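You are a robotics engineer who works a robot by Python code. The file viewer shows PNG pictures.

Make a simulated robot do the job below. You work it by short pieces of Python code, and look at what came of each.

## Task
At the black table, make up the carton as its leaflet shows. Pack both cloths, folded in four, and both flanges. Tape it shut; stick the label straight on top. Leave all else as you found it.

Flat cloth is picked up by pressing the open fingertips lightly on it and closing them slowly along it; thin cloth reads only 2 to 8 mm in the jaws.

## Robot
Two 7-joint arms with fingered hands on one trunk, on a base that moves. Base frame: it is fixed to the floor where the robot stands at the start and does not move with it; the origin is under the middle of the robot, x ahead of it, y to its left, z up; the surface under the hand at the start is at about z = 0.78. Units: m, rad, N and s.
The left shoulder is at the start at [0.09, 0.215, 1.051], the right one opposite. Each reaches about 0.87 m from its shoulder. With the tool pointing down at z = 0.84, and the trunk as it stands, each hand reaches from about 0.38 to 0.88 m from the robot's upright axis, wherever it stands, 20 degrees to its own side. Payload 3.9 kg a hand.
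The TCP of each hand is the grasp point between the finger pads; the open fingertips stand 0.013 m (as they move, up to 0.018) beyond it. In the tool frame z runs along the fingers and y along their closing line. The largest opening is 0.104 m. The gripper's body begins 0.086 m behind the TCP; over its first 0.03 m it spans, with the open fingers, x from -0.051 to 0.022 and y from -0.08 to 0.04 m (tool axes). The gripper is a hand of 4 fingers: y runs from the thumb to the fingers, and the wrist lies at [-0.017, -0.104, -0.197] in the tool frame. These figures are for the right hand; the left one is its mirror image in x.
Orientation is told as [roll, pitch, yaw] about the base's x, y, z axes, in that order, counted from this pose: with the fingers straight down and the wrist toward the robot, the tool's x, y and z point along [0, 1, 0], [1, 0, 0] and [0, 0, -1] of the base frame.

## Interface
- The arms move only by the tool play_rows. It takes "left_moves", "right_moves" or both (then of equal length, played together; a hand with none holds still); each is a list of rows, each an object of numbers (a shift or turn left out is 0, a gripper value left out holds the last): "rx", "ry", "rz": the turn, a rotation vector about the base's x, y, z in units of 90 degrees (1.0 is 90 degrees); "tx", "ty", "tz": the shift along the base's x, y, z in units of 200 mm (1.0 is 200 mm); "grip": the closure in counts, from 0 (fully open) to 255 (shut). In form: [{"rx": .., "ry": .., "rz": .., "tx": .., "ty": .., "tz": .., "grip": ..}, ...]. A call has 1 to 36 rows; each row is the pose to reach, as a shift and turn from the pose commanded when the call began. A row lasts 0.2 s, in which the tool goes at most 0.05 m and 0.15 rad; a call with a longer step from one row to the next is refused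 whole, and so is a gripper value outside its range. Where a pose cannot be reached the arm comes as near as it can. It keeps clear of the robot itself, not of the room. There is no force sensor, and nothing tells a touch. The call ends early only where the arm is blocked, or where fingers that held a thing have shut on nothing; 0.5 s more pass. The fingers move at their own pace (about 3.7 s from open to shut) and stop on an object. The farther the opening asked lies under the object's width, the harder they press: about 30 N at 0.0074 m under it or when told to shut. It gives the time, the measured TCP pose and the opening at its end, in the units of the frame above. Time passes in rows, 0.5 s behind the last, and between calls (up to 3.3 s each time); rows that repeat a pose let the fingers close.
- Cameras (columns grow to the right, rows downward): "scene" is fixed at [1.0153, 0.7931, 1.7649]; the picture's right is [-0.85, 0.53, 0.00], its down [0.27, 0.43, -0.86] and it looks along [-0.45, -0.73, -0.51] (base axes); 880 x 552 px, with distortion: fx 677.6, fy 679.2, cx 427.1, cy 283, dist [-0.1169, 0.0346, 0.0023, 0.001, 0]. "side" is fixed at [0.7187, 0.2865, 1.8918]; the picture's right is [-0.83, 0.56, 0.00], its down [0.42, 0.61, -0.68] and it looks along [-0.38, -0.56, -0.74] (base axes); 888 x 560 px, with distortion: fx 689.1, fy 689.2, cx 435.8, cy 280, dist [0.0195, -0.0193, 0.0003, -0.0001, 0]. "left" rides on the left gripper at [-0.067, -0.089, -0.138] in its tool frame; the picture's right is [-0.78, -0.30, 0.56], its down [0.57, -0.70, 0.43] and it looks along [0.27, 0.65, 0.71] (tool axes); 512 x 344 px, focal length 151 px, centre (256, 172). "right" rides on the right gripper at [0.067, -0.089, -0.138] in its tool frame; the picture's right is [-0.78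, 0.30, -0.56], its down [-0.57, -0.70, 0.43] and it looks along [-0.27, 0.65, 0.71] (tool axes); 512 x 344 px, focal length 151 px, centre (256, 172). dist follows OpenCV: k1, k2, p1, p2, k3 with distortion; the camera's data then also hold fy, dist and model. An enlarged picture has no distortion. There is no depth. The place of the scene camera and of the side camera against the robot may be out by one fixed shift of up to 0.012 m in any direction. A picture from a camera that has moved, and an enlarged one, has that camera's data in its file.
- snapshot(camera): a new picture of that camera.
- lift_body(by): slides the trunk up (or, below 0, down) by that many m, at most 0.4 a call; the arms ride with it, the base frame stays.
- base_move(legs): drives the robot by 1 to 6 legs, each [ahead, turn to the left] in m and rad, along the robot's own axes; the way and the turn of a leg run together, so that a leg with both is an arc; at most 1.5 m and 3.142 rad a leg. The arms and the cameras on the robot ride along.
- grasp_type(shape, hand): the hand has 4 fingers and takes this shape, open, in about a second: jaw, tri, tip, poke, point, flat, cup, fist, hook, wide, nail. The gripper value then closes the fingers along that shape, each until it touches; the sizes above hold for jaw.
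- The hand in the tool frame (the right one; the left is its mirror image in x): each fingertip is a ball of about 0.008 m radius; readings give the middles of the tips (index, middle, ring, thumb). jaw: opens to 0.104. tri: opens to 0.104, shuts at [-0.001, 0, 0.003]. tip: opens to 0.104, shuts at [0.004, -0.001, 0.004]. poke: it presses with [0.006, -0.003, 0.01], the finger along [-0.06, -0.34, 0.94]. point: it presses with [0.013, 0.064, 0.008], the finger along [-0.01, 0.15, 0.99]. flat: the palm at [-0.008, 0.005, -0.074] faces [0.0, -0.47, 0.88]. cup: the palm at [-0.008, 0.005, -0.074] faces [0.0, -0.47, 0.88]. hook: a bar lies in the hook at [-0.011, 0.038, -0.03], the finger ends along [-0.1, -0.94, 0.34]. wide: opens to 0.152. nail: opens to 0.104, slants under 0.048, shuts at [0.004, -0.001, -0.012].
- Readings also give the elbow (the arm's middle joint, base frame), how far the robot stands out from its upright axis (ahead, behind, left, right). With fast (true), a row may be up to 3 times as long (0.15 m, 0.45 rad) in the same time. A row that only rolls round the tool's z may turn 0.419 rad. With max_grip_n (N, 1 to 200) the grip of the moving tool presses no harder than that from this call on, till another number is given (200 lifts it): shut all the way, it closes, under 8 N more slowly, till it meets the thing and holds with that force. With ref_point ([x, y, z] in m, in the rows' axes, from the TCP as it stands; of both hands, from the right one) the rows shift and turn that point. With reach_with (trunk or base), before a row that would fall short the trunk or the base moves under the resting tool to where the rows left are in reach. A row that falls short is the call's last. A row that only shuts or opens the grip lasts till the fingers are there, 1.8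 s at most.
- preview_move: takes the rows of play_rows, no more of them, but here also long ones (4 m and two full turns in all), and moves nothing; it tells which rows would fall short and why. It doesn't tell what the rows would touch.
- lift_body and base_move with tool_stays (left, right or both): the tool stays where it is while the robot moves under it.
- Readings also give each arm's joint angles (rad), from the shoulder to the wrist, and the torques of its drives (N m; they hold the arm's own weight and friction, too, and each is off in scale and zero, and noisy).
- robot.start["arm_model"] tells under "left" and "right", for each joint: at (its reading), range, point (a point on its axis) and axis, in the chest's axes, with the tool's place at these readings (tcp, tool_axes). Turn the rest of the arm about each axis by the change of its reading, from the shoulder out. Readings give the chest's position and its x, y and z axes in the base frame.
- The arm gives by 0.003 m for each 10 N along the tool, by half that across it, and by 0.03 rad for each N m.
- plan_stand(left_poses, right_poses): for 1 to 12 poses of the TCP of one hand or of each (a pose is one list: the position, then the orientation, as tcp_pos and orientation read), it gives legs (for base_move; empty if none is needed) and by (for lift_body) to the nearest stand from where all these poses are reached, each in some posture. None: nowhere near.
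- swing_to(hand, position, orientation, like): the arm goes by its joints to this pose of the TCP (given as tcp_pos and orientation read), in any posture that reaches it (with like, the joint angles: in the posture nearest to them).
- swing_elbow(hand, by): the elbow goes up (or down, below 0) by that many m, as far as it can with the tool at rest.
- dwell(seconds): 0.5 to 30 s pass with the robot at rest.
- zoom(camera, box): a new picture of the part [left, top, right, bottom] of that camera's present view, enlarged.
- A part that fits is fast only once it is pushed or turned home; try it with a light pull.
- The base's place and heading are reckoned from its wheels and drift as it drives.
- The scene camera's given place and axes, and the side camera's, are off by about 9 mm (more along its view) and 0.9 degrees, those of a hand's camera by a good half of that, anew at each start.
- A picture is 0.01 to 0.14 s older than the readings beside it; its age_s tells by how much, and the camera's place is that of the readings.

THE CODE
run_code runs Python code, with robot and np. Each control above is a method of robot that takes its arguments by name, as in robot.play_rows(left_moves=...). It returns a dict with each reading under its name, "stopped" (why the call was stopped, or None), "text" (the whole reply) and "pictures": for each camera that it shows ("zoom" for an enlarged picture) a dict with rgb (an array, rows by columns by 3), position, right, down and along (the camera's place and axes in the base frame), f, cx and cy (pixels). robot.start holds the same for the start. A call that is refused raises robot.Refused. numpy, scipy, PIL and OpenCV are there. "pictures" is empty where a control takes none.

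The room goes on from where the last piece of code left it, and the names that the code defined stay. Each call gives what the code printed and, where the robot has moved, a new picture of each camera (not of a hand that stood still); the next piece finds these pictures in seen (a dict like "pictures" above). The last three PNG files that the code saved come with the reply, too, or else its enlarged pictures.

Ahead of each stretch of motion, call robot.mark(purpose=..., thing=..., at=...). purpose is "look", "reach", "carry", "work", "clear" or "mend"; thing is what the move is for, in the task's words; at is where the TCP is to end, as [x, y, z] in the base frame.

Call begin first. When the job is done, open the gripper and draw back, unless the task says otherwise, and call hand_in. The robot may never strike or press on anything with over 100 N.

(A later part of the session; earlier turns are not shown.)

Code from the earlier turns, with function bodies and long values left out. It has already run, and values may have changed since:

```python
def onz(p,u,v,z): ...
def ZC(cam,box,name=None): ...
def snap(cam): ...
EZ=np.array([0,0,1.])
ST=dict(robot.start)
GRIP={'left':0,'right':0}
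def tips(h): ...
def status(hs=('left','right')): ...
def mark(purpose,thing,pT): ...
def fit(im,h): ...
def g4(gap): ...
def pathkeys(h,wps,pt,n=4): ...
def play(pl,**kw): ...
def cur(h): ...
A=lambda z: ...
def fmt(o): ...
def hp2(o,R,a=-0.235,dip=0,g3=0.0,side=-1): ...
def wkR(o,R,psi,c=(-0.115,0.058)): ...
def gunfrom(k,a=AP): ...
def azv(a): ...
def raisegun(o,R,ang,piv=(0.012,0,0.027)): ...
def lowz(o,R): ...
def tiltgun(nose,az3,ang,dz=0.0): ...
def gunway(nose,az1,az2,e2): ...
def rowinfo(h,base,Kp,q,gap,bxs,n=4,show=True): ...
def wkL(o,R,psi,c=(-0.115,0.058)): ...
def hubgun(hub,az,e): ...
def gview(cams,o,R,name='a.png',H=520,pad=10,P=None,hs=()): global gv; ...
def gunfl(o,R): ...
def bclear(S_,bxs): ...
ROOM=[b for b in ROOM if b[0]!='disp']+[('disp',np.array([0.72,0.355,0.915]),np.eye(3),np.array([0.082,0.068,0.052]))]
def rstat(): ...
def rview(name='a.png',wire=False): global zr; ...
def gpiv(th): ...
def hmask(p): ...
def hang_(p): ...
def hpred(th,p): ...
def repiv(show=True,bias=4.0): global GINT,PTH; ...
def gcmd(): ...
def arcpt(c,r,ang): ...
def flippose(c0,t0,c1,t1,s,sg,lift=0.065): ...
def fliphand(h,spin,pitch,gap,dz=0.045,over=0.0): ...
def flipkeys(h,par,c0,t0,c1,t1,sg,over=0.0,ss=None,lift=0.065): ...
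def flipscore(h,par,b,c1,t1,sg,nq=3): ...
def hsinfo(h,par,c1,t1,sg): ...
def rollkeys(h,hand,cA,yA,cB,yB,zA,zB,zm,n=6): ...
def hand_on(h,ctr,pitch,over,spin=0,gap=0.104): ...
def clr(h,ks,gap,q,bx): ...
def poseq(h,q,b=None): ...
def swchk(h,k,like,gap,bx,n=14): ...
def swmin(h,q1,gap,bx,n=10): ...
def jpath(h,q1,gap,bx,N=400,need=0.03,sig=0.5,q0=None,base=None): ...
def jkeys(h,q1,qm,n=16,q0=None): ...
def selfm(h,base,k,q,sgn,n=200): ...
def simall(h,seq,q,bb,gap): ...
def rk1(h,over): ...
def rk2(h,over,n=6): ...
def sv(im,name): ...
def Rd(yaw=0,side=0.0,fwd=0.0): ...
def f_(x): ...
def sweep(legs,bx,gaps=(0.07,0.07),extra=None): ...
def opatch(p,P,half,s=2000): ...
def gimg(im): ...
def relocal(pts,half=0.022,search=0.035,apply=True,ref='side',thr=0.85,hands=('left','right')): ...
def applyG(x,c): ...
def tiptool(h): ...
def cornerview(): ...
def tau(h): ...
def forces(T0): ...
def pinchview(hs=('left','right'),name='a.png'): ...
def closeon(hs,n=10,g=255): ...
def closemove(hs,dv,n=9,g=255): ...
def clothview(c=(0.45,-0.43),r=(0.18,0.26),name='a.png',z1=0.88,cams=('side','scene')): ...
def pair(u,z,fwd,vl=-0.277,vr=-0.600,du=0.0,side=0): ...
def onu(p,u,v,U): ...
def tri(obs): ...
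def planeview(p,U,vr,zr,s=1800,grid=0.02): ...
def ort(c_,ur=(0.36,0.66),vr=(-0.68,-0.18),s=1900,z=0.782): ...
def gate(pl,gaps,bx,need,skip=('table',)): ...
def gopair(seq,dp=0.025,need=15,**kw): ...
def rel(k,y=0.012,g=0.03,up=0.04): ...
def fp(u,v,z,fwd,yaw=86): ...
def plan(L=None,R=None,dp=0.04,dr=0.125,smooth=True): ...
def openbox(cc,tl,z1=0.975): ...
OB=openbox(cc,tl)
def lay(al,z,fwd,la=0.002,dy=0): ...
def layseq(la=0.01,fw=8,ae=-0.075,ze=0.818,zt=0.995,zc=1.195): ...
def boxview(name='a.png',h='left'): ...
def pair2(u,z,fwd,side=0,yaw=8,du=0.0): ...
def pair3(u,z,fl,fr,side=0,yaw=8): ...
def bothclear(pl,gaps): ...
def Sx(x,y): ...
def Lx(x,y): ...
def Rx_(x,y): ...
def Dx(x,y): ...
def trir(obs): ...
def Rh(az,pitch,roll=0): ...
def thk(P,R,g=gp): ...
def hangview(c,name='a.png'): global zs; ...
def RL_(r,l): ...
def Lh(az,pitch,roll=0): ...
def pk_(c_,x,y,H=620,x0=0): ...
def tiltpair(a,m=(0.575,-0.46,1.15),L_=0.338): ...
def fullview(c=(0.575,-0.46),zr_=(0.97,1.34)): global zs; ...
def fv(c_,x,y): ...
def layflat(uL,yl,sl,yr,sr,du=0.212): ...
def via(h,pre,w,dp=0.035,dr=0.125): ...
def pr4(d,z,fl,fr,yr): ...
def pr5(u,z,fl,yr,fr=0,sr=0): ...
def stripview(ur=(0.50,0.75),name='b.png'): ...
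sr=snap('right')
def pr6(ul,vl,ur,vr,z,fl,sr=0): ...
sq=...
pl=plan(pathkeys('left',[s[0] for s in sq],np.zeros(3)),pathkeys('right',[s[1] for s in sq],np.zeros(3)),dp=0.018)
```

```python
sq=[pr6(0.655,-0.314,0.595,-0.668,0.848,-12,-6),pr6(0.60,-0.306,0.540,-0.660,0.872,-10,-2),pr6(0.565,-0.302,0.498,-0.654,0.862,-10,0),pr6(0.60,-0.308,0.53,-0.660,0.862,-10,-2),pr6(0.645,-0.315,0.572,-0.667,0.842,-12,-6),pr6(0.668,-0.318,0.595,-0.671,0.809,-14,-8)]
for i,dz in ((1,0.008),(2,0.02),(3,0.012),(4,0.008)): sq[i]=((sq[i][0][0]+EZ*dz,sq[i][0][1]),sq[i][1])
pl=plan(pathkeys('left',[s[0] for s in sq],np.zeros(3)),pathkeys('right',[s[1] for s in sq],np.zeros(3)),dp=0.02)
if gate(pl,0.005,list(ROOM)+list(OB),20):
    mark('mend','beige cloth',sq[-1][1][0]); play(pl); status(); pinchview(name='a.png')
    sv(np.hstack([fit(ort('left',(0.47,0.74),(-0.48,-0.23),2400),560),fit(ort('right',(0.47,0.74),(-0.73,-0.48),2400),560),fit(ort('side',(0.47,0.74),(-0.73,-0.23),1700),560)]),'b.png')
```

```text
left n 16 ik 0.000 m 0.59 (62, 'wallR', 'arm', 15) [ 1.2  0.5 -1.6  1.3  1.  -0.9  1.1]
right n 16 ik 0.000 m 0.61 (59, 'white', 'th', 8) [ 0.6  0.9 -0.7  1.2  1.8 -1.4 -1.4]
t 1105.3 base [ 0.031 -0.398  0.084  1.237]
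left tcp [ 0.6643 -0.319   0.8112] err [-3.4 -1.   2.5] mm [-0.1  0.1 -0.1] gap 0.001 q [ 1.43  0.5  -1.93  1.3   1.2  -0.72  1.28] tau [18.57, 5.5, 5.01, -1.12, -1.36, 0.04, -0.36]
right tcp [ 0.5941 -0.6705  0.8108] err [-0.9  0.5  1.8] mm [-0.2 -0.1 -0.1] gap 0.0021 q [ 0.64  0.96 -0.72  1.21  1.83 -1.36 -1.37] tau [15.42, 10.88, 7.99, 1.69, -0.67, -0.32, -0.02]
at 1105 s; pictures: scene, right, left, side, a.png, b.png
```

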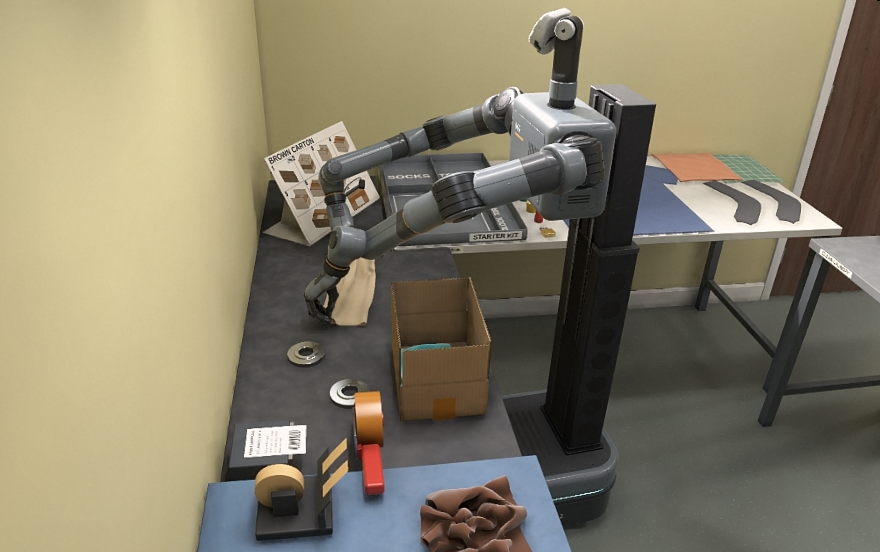

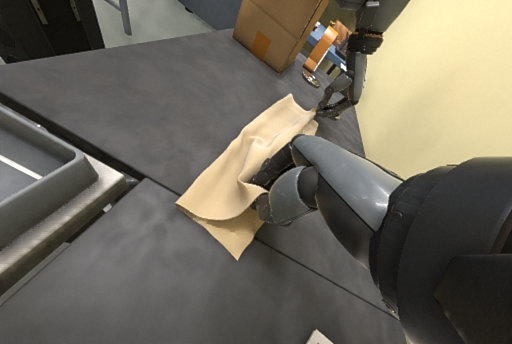

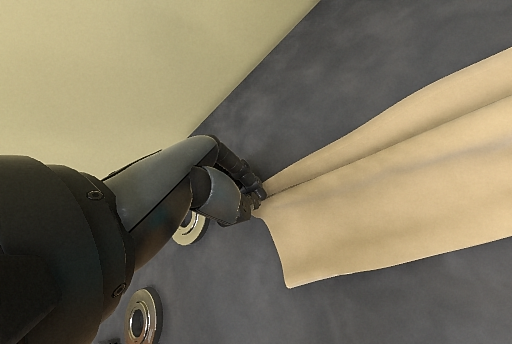

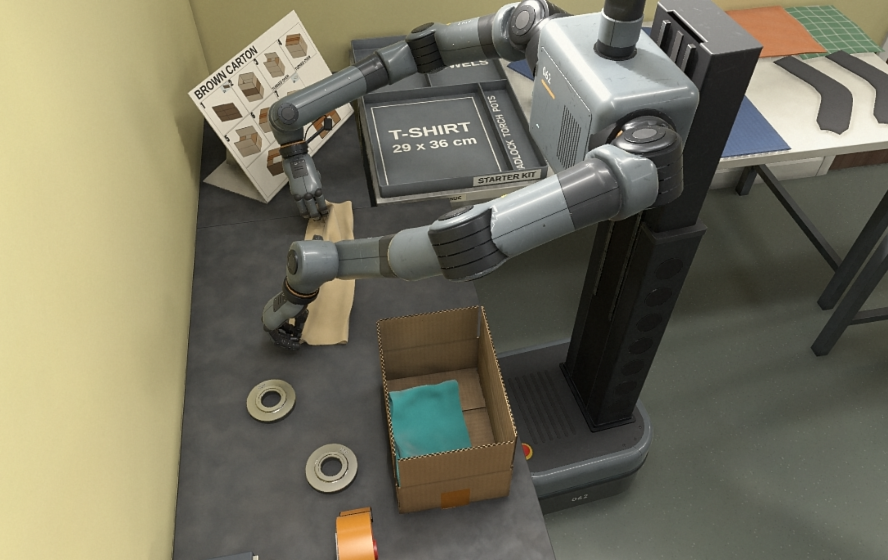

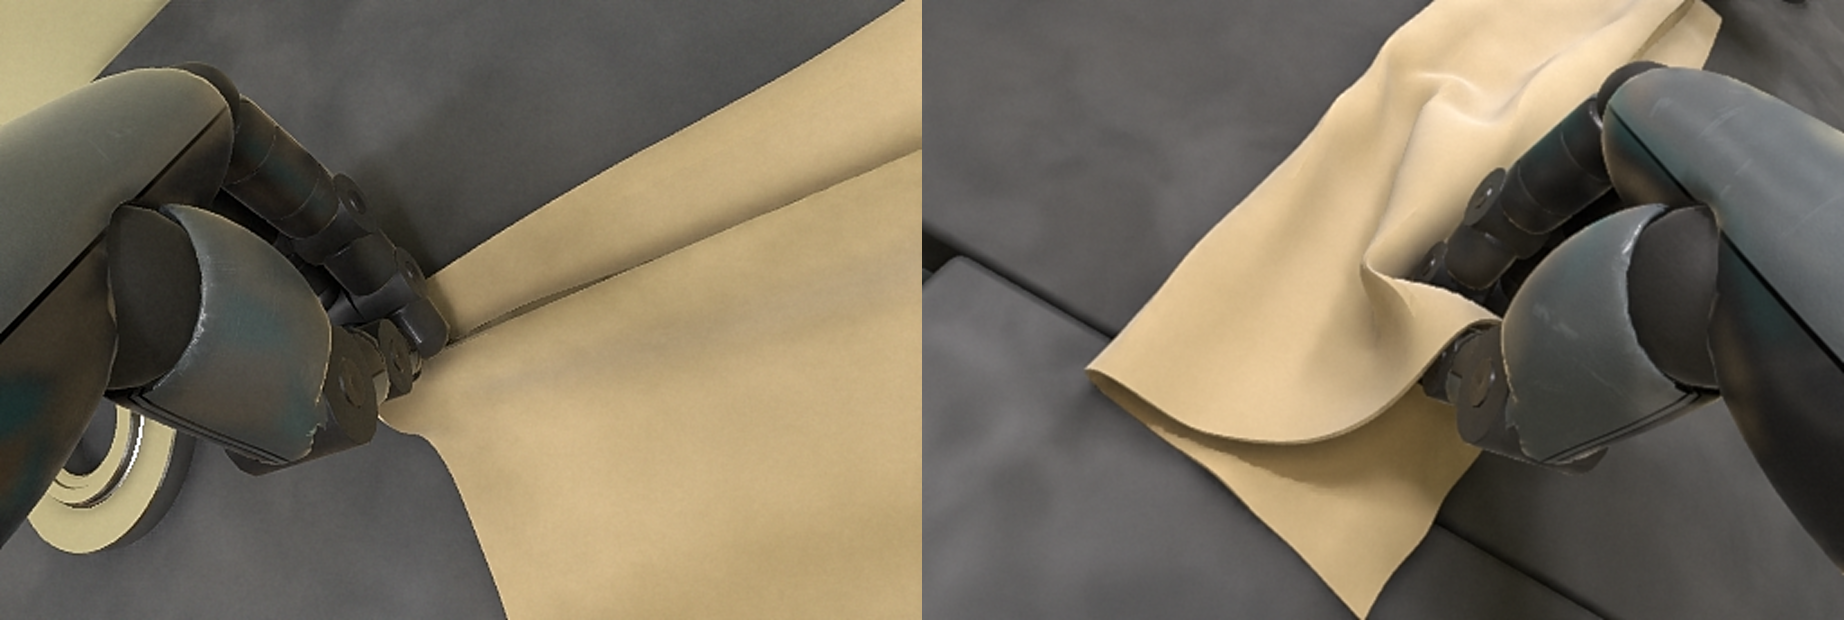

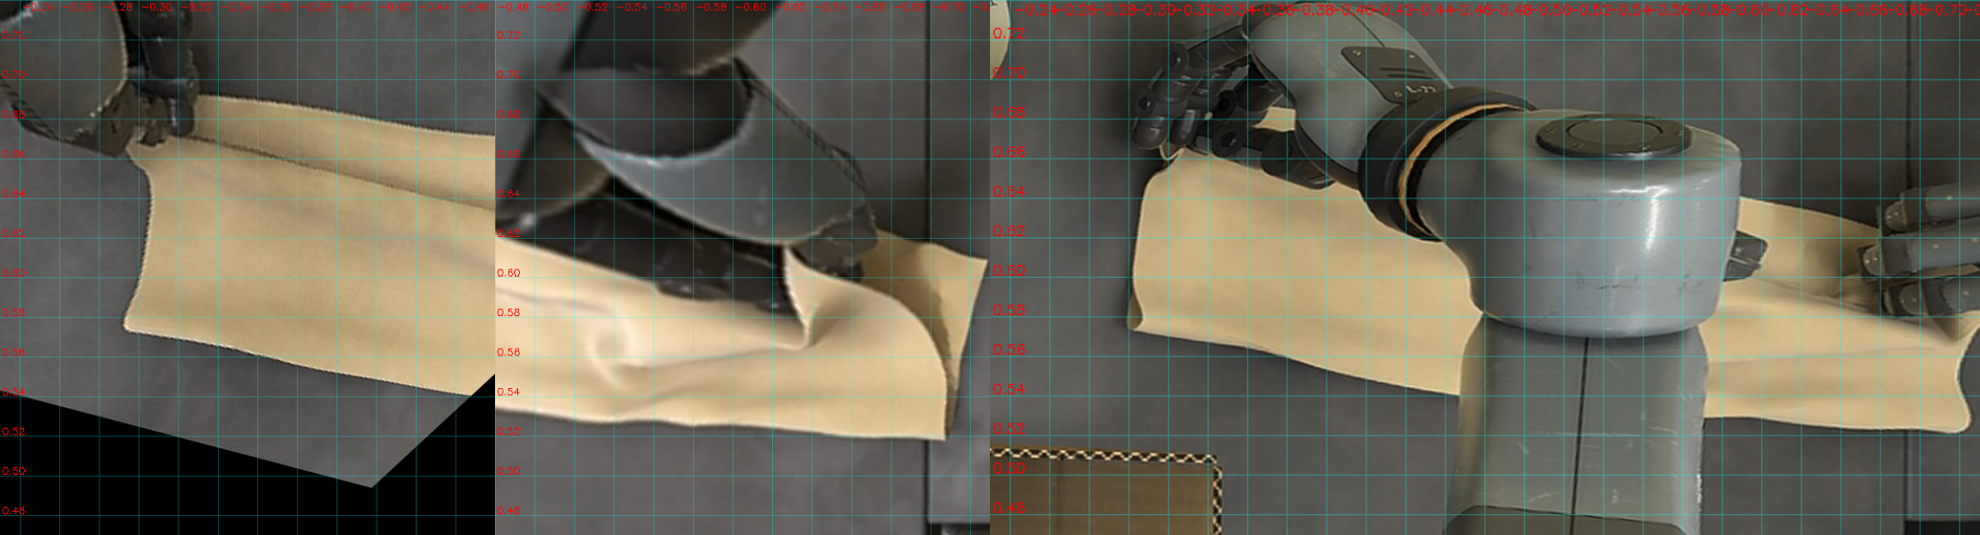

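```python
pL,RL=cur('left'); pR,RR=cur('right'); g2=g4(0.028)
L=[(pL+np.array([0.022,0.002,-0.004])*w_,RL,255+(g2-255)*w_) for w_ in (0.17,0.33,0.5,0.67,0.83,1)]+[(pL+np.array([0.026,0.004,z]),RL,g2) for z in (0.015,0.045,0.08)]
Rr=[(pR+np.array([0.022,-0.008,0.0])*w_,RR,255+(g2-255)*w_) for w_ in (0.17,0.33,0.5,0.67,0.83,1)]+[(pR+np.array([0.026,-0.008,z]),RR,g2) for z in (0.018,0.045,0.08)]
pl={'left':L,'right':Rr}
if gate(pl,0.028,list(ROOM)+list(OB),20):
    mark('clear','beige cloth',Rr[-1][0]); play(pl); status(); pinchview(name='a.png')
    sv(np.hstack([fit(ort('left',(0.47,0.74),(-0.50,-0.25),2400),560),fit(ort('right',(0.47,0.74),(-0.75,-0.50),2400),560),fit(ort('side',(0.47,0.74),(-0.75,-0.25),1700),560)]),'b.png')
```

```text
left n 9 ik 0.000 m 0.68 (70, 'wallR', 'arm', 4) [ 1.4  0.6 -1.6  1.3  1.2 -0.9  1.1]
right n 9 ik 0.000 m 0.52 (71, 'leaf', 'arm', 5) [ 0.7  1.  -0.7  1.2  1.9 -1.5 -1.3]
t 1107.7 base [ 0.031 -0.398  0.084  1.237]
left tcp [ 0.6918 -0.3145  0.8904] err [-1.8 -0.6  1.8] mm [-0.1 -0.1  0.1] gap 0.029 q [ 1.55  0.56 -1.86  1.33  1.36 -0.81  1.13] tau [18.65, 4.22, 6.58, -0.38, -1.07, 0.58, -0.2]
right tcp [ 0.6197 -0.6794  0.8905] err [-1.3 -0.4  1.5] mm [ 0.1 -0.  -0. ] gap 0.0273 q [ 0.74  1.03 -0.69  1.23  1.89 -1.47 -1.3 ] tau [17.2, 9.48, 8.9, 2.33, 0.15, -0.08, 0.0]
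at 1108 s; pictures: scene, right, left, side, a.png, b.png
```

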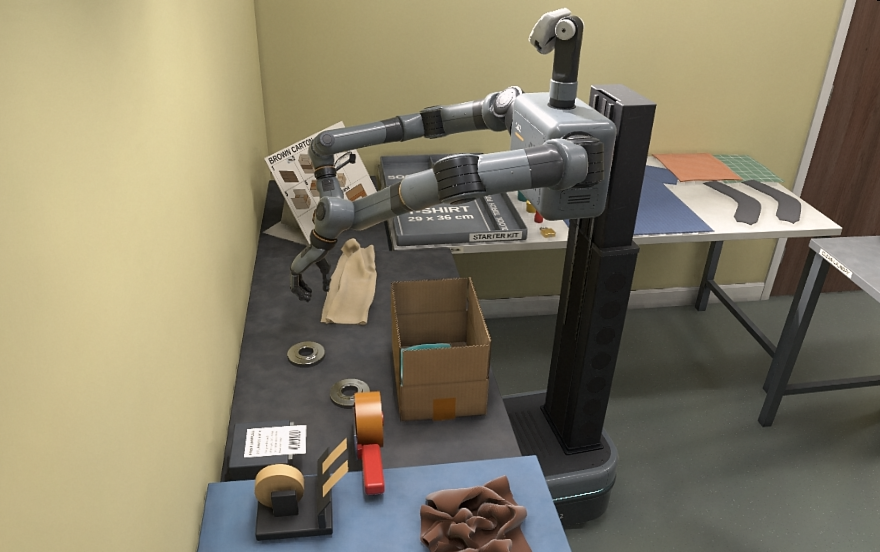

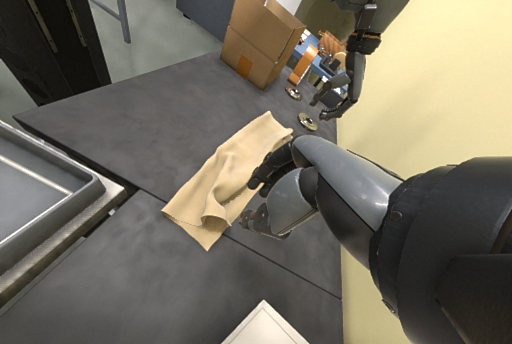

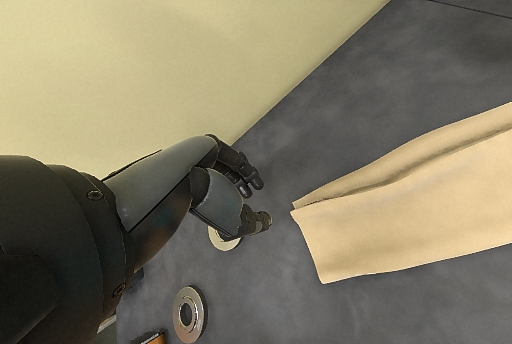

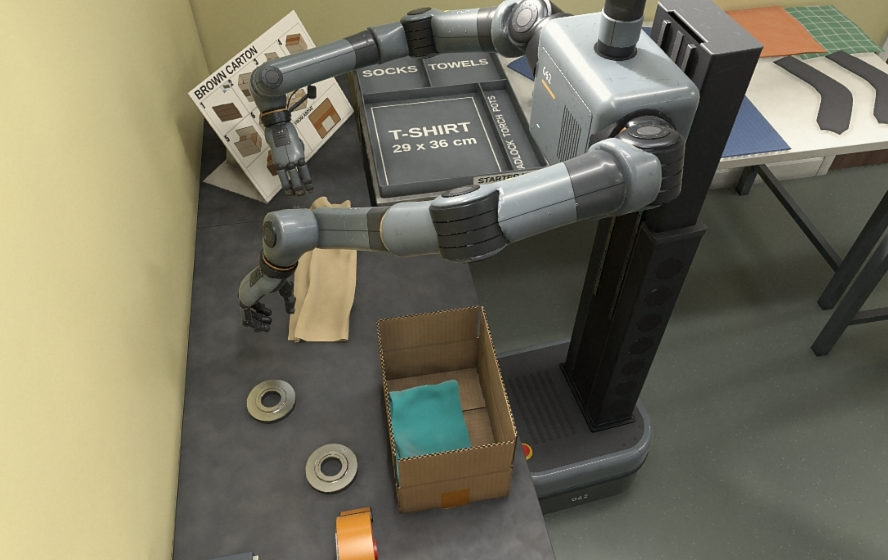

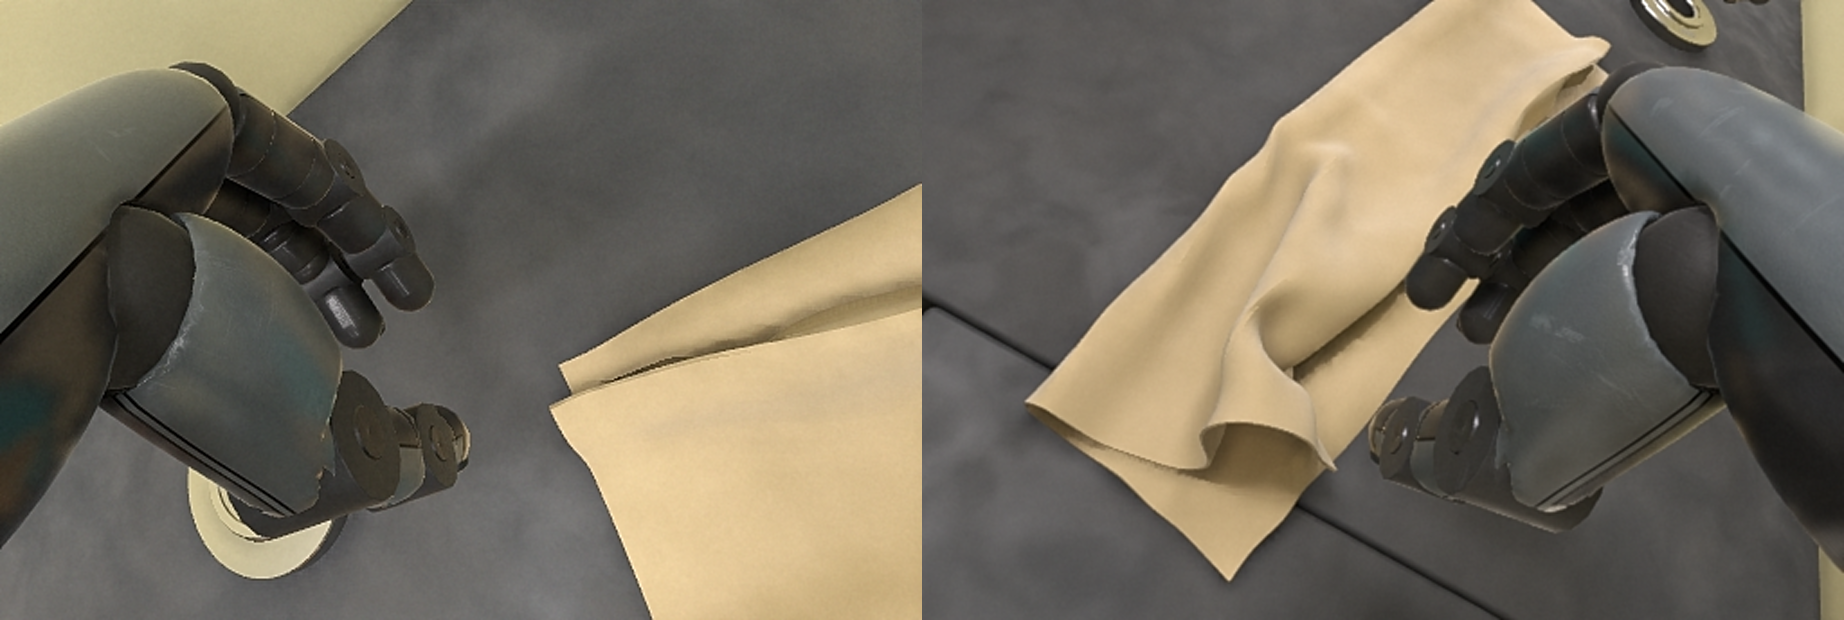

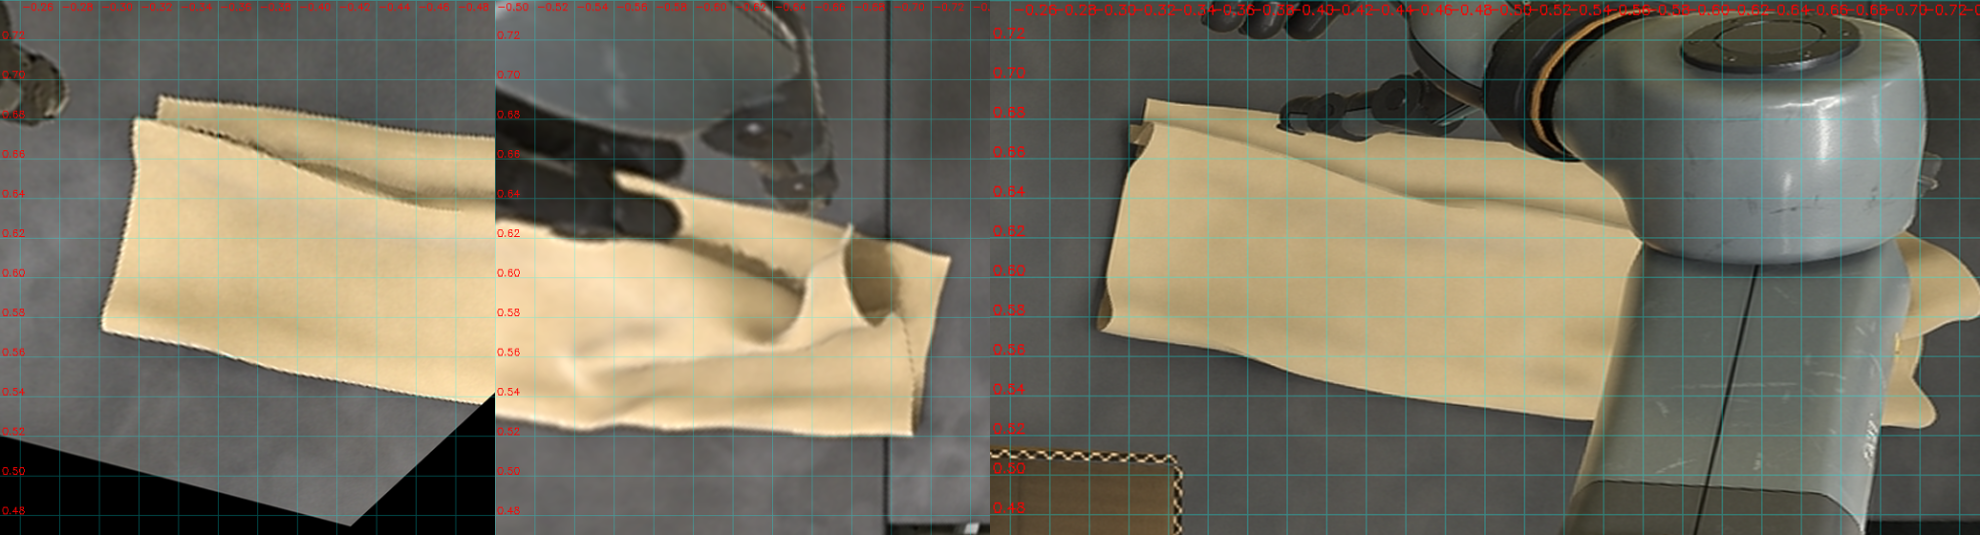

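```python
g=g4(0.044); RR=Rd(81,0,3)
wL=[(np.array([0.68,-0.27,0.96]),Rd(-15,0,-6),g4(0.04)),(np.array([0.655,-0.19,1.03]),Rd(-45,0,4),g4(0.05))]
wR=[(np.array([0.585,-0.69,0.86]),Rd(85,-3,2),g),(np.array([0.568,-0.696,0.816]),RR,g)]
pl=plan(pathkeys('left',wL,np.zeros(3)),pathkeys('right',wR,np.zeros(3)),dp=0.03)
if gate(pl,{'left':0.05,'right':0.044},list(ROOM)+list(OB),15):
    mark('reach','beige cloth',wR[-1][0]); play(pl); print(np.round(tips('right'),4))
    sv(np.hstack([fit(A(ZC('right',[162,120,322,260])),560),fit(ort('right',(0.49,0.66),(-0.76,-0.60),3300),560),fit(ort('side',(0.49,0.72),(-0.75,-0.27),1700),560)]),'a.png')
```

```text
left n 9 ik 0.000 m 0.72 (117, 'wallF', 'th', 5) [ 1.4  1.3 -1.5  1.8  1.8 -0.6 -0.1]
right n 9 ik 0.000 m 0.58 (101, 'white', 'th', 8) [ 0.3  1.1 -0.5  1.5  1.9 -1.1 -1.3]
[[ 0.5629 -0.665   0.8144]
 [ 0.5828 -0.6683  0.8152]
 [ 0.6024 -0.672   0.8194]
 [ 0.5623 -0.7262  0.8128]]
at 1110 s; pictures: scene, right, left, side, a.png
```

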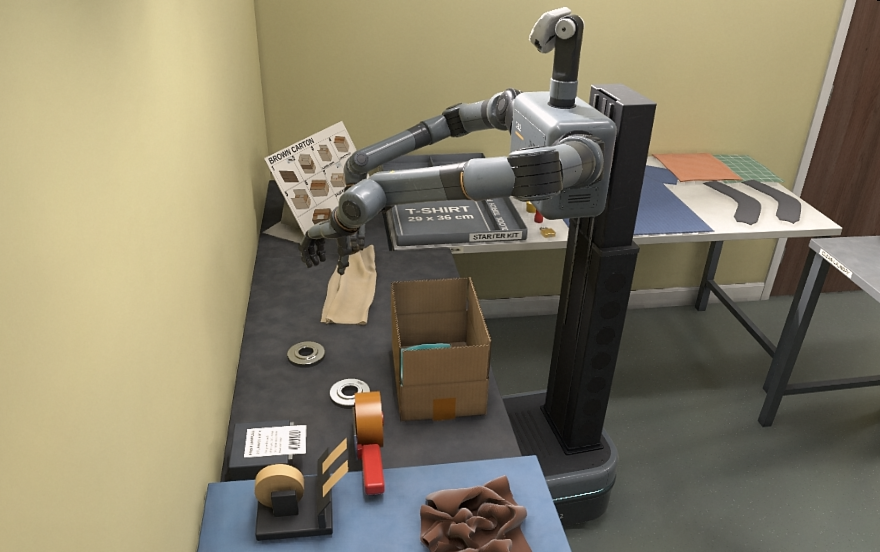

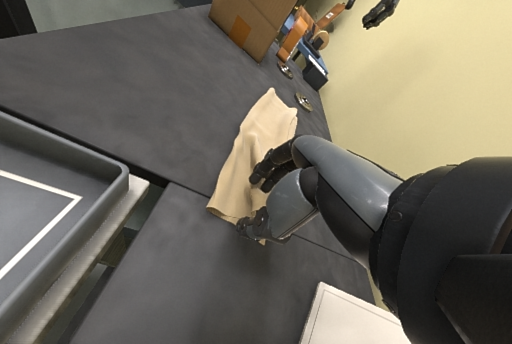

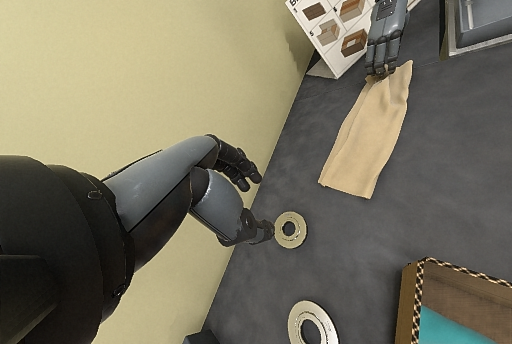

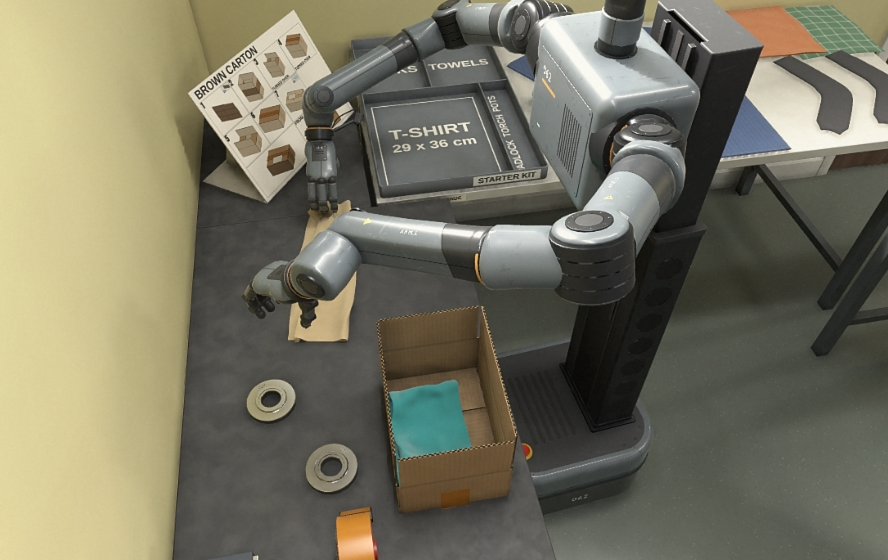

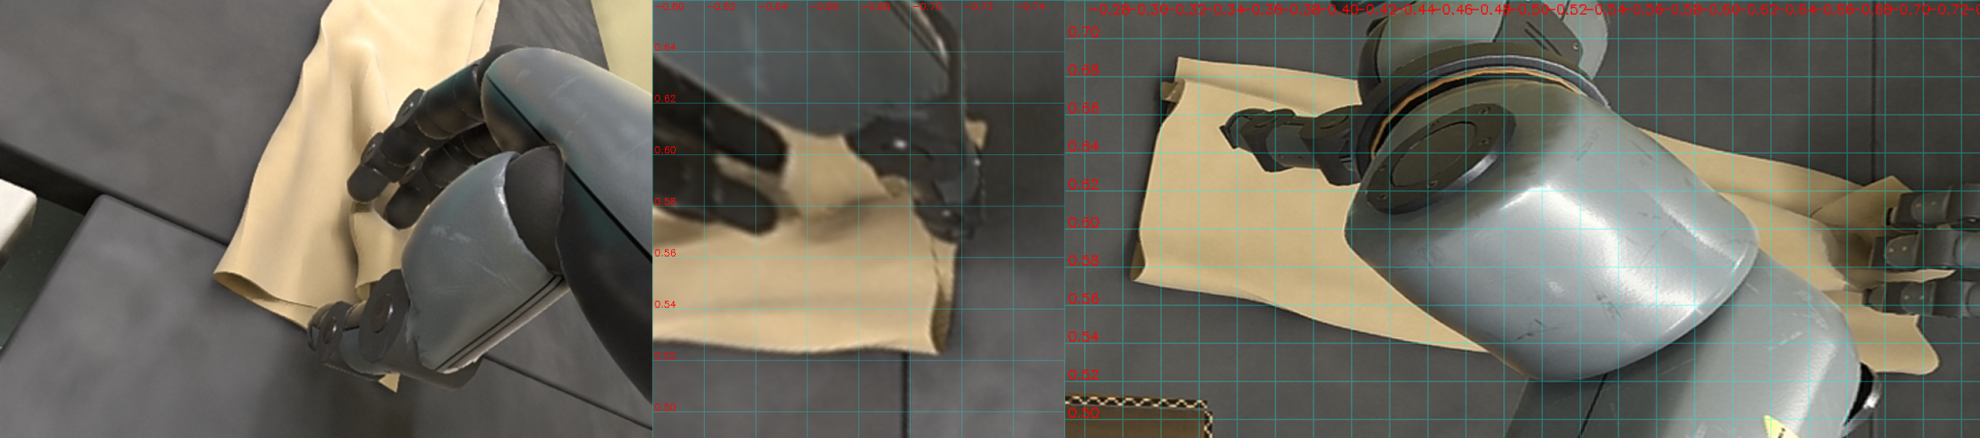

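```python
T0={'right':tau('right')}; g=g4(0.044); yv=azv(81)
kk=fp(0.5685,-0.7005,0.7895,4,81)
play({'right':[fp(0.568,-0.699,0.803,3.5,81)+(g,),fp(0.5685,-0.7005,0.795,4,81)+(g,),(kk[0]+EZ*0.002,kk[1],g),kk+(g,)]}); forces(T0); print(np.round(tips('right'),4))
p0=cur('right')[0]; g1=g4(0.016); mark('work','beige cloth',p0+yv*0.014)
play({'right':[(p0+yv*0.011*w+EZ*0.0003*w,Rd(81,0,4-1.5*min(1,2*w)),g+(g1-g)*w) for w in np.linspace(1/7,1,7)]}); forces(T0); print(np.round(tips('right'),4))
pinchview(('right',),'a.png')
```

```text
right F [-0.1  1.4 -7.4] err [-0.8  0.1  5.4] z 0.7949 gap 0.0441
[[ 0.5639 -0.669   0.7923]
 [ 0.5838 -0.6723  0.7931]
 [ 0.6033 -0.6761  0.7973]
 [ 0.5632 -0.7301  0.7897]]
right F [-0.1  0.9 -4.8] err [-1.1  0.1  3.9] z 0.7935 gap 0.0126
[[ 0.5624 -0.6772  0.7906]
 [ 0.5824 -0.6784  0.791 ]
 [ 0.5996 -0.6836  0.7935]
 [ 0.5664 -0.6985  0.7919]]
at 1114 s; pictures: scene, right, side, a.png
```

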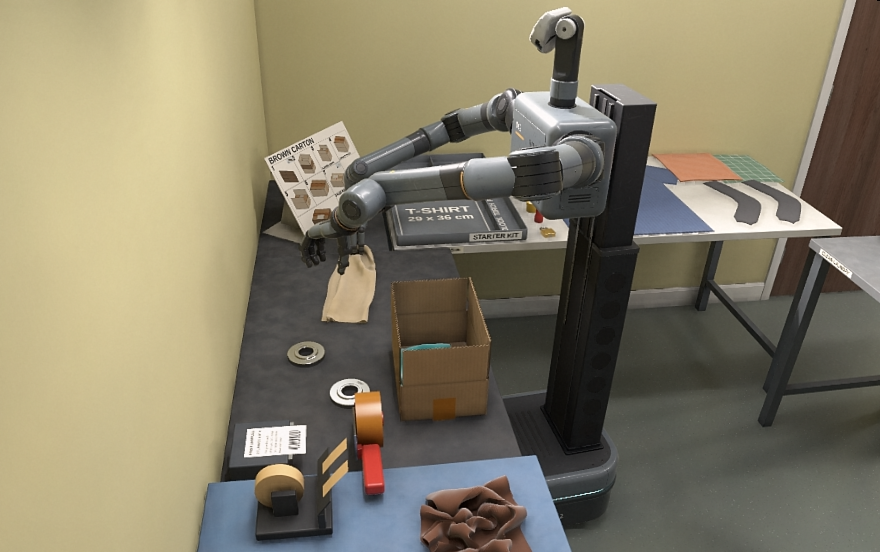

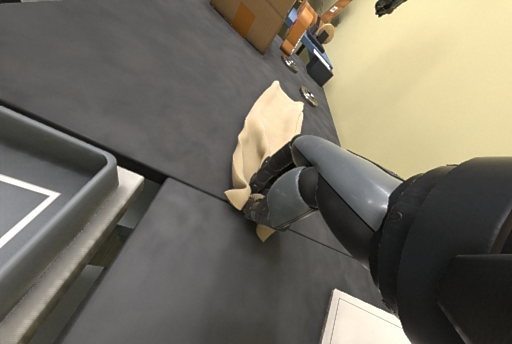

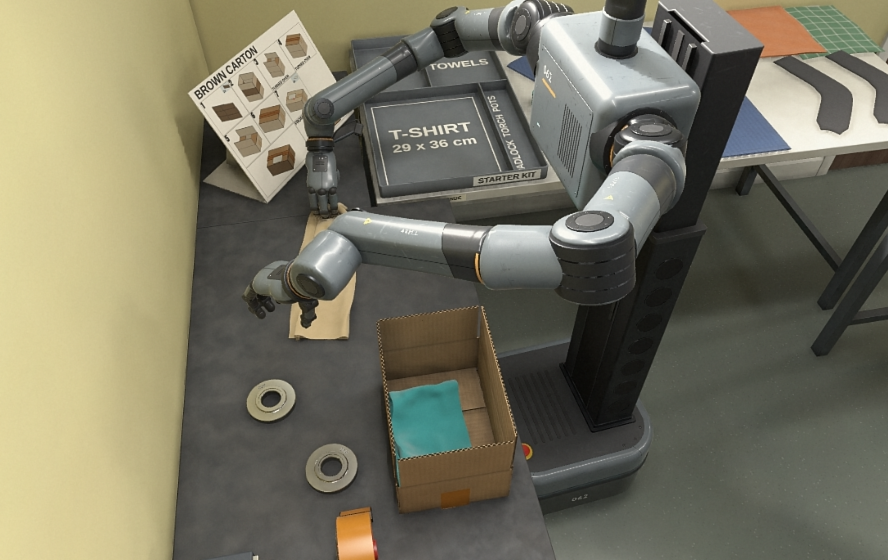

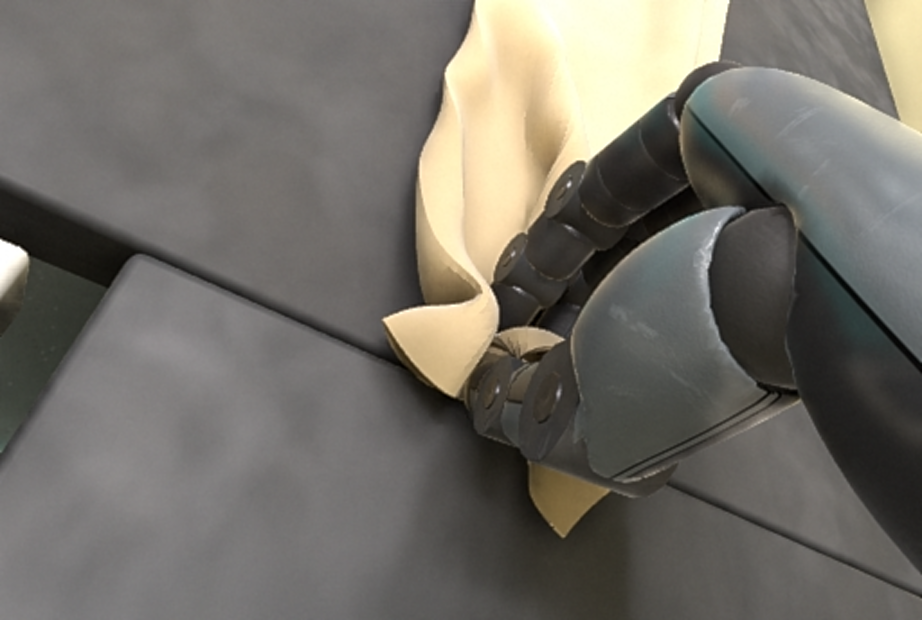

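```python
p0=cur('right')[0]; g0=GRIP['right']
play({'right':[(p0+yv*0.003*w,Rd(81,0,2.5+1.0*w),g0+(255-g0)*w) for w in (0.3,0.6,1,1,1)]}); print(ST['right_finger_gap'])
w=[fp(0.573,-0.668,0.828,5,81),fp(0.580,-0.622,0.880,2,81),fp(0.590,-0.552,0.918,-3,81),fp(0.601,-0.472,0.920,-8,81),fp(0.612,-0.400,0.887,-14,81),fp(0.618,-0.361,0.840,-16,81)]
pl=plan(R=pathkeys('right',w,np.zeros(3)),dp=0.025)
if gate(pl,0.004,list(ROOM)+list(OB),8):
    mark('work','beige cloth',w[-1][0]); play(pl); status(('right',))
    sv(np.hstack([fit(A(ZC('right',[130,110,330,330])),600),fit(A(ZC('left',[290,90,440,230])),600)]),'a.png')
    sv(np.hstack([fit(ort('right',(0.50,0.72),(-0.57,-0.27),2600),560),fit(ort('scene',(0.50,0.72),(-0.57,-0.27),2600),560)]),'b.png')
```

```text
0.0053
right n 18 ik 0.000 m 0.68 (92, 'white', 'cam', 0) [ 1.   0.5 -1.1  1.4  1.2 -1.1 -0.4]
t 1119.1 base [ 0.031 -0.398  0.084  1.238]
right tcp [ 0.6172 -0.3611  0.8417] err [-0.8 -0.2  1.7] mm [ 0.1 -0.1 -0.1] gap 0.0038 q [ 0.98  0.5  -1.11  1.36  1.23 -1.13 -0.38] tau [18.03, 2.4, 9.17, 3.58, -0.69, 0.49, 0.02]
at 1119 s; pictures: scene, right, side, a.png, b.png
```

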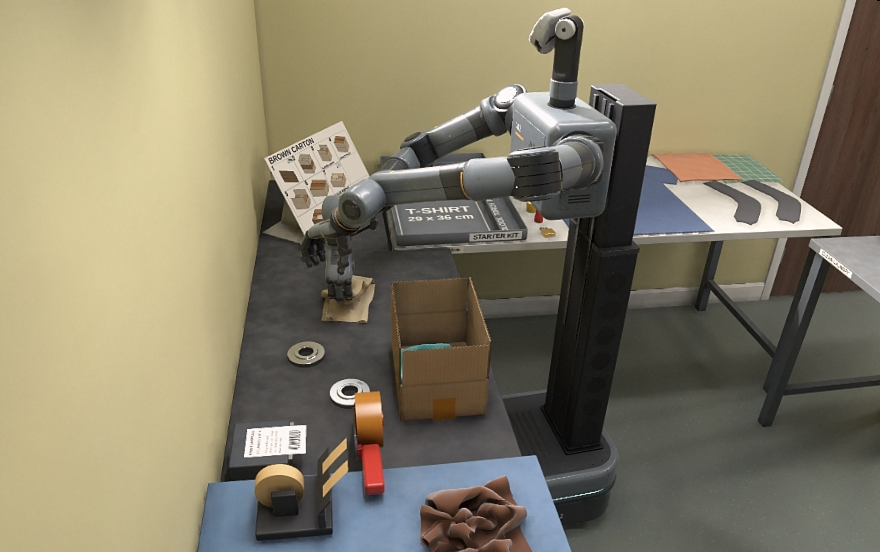

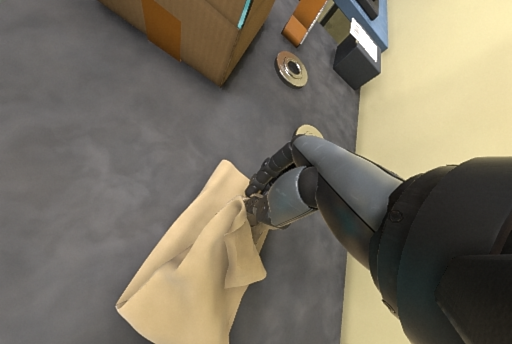

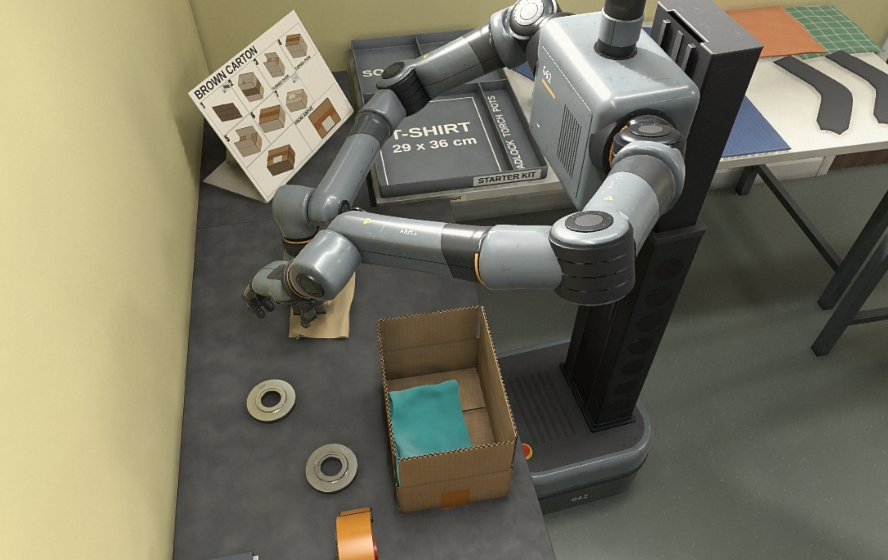

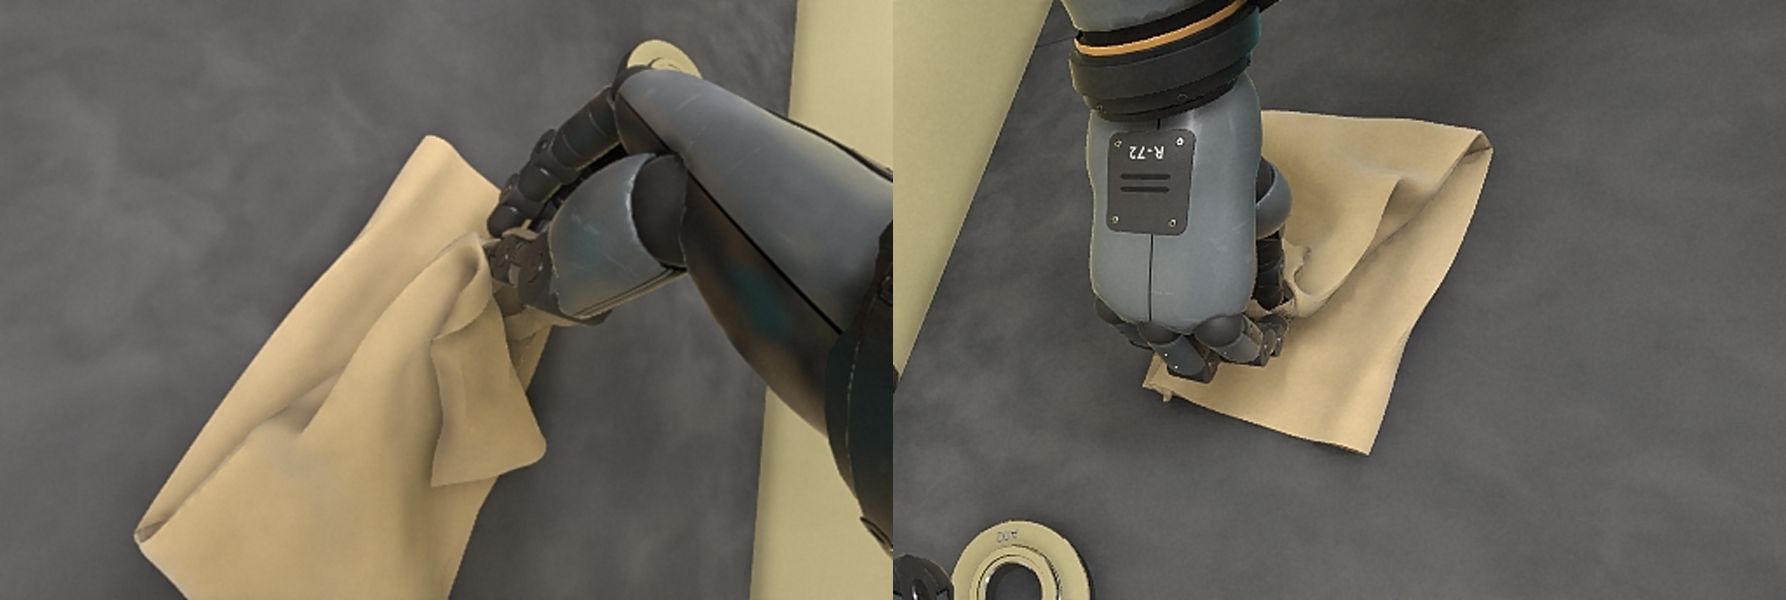

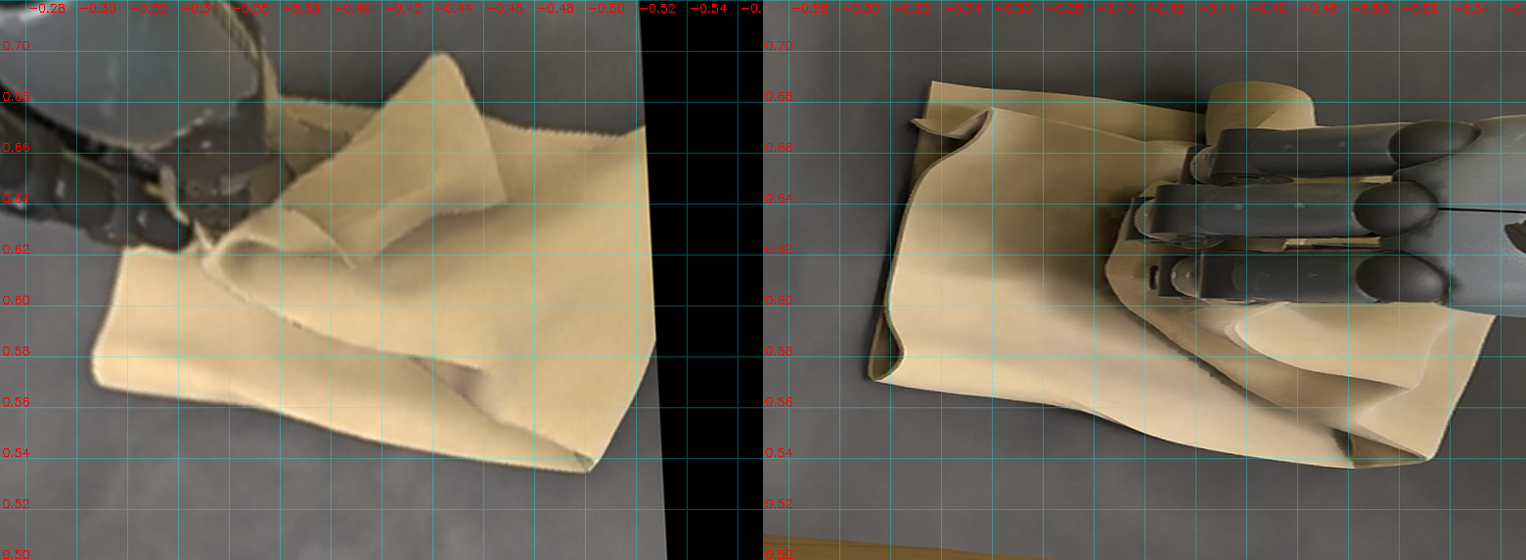

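```python
g3=g4(0.03)
ks=[fp(0.605,-0.356,0.838,-15,84)+(255,),fp(0.595,-0.350,0.830,-13,87)+(255,),fp(0.591,-0.346,0.823,-10,88)+(255,)]
for w_ in np.linspace(1/7,1,7):
    ks.append(fp(0.591+0.012*w_,-0.346+0.048*w_,0.823-0.011*min(1,1.6*w_),-10+27*w_,88-4*w_)+(255+(g3-255)*min(1,1.25*w_),))
ks+=[fp(0.604,-0.296,0.825,17,84)+(g3,),fp(0.604,-0.300,0.855,15,84)+(g3,),fp(0.604,-0.310,0.885,12,84)+(g3,)]
pl={'right':ks}
if gate(pl,0.03,list(ROOM)+list(OB),8):
    mark('work','beige cloth',ks[9][0]); play(pl)
    sv(np.hstack([fit(A(ZC('right',[120,170,320,344])),600),fit(A(ZC('left',[290,90,440,230])),600)]),'a.png')
    sv(np.hstack([fit(ort('right',(0.50,0.72),(-0.57,-0.27),2600),560),fit(ort('left',(0.50,0.72),(-0.57,-0.27),2600),560)]),'b.png')
```

```text
right n 13 ik 0.000 m 0.86 (102, 'wallF', 'f0', 10) [ 0.8  0.6 -0.9  1.6  1.4 -0.9 -0.6]
at 1122 s; pictures: scene, right, side, a.png, b.png
```

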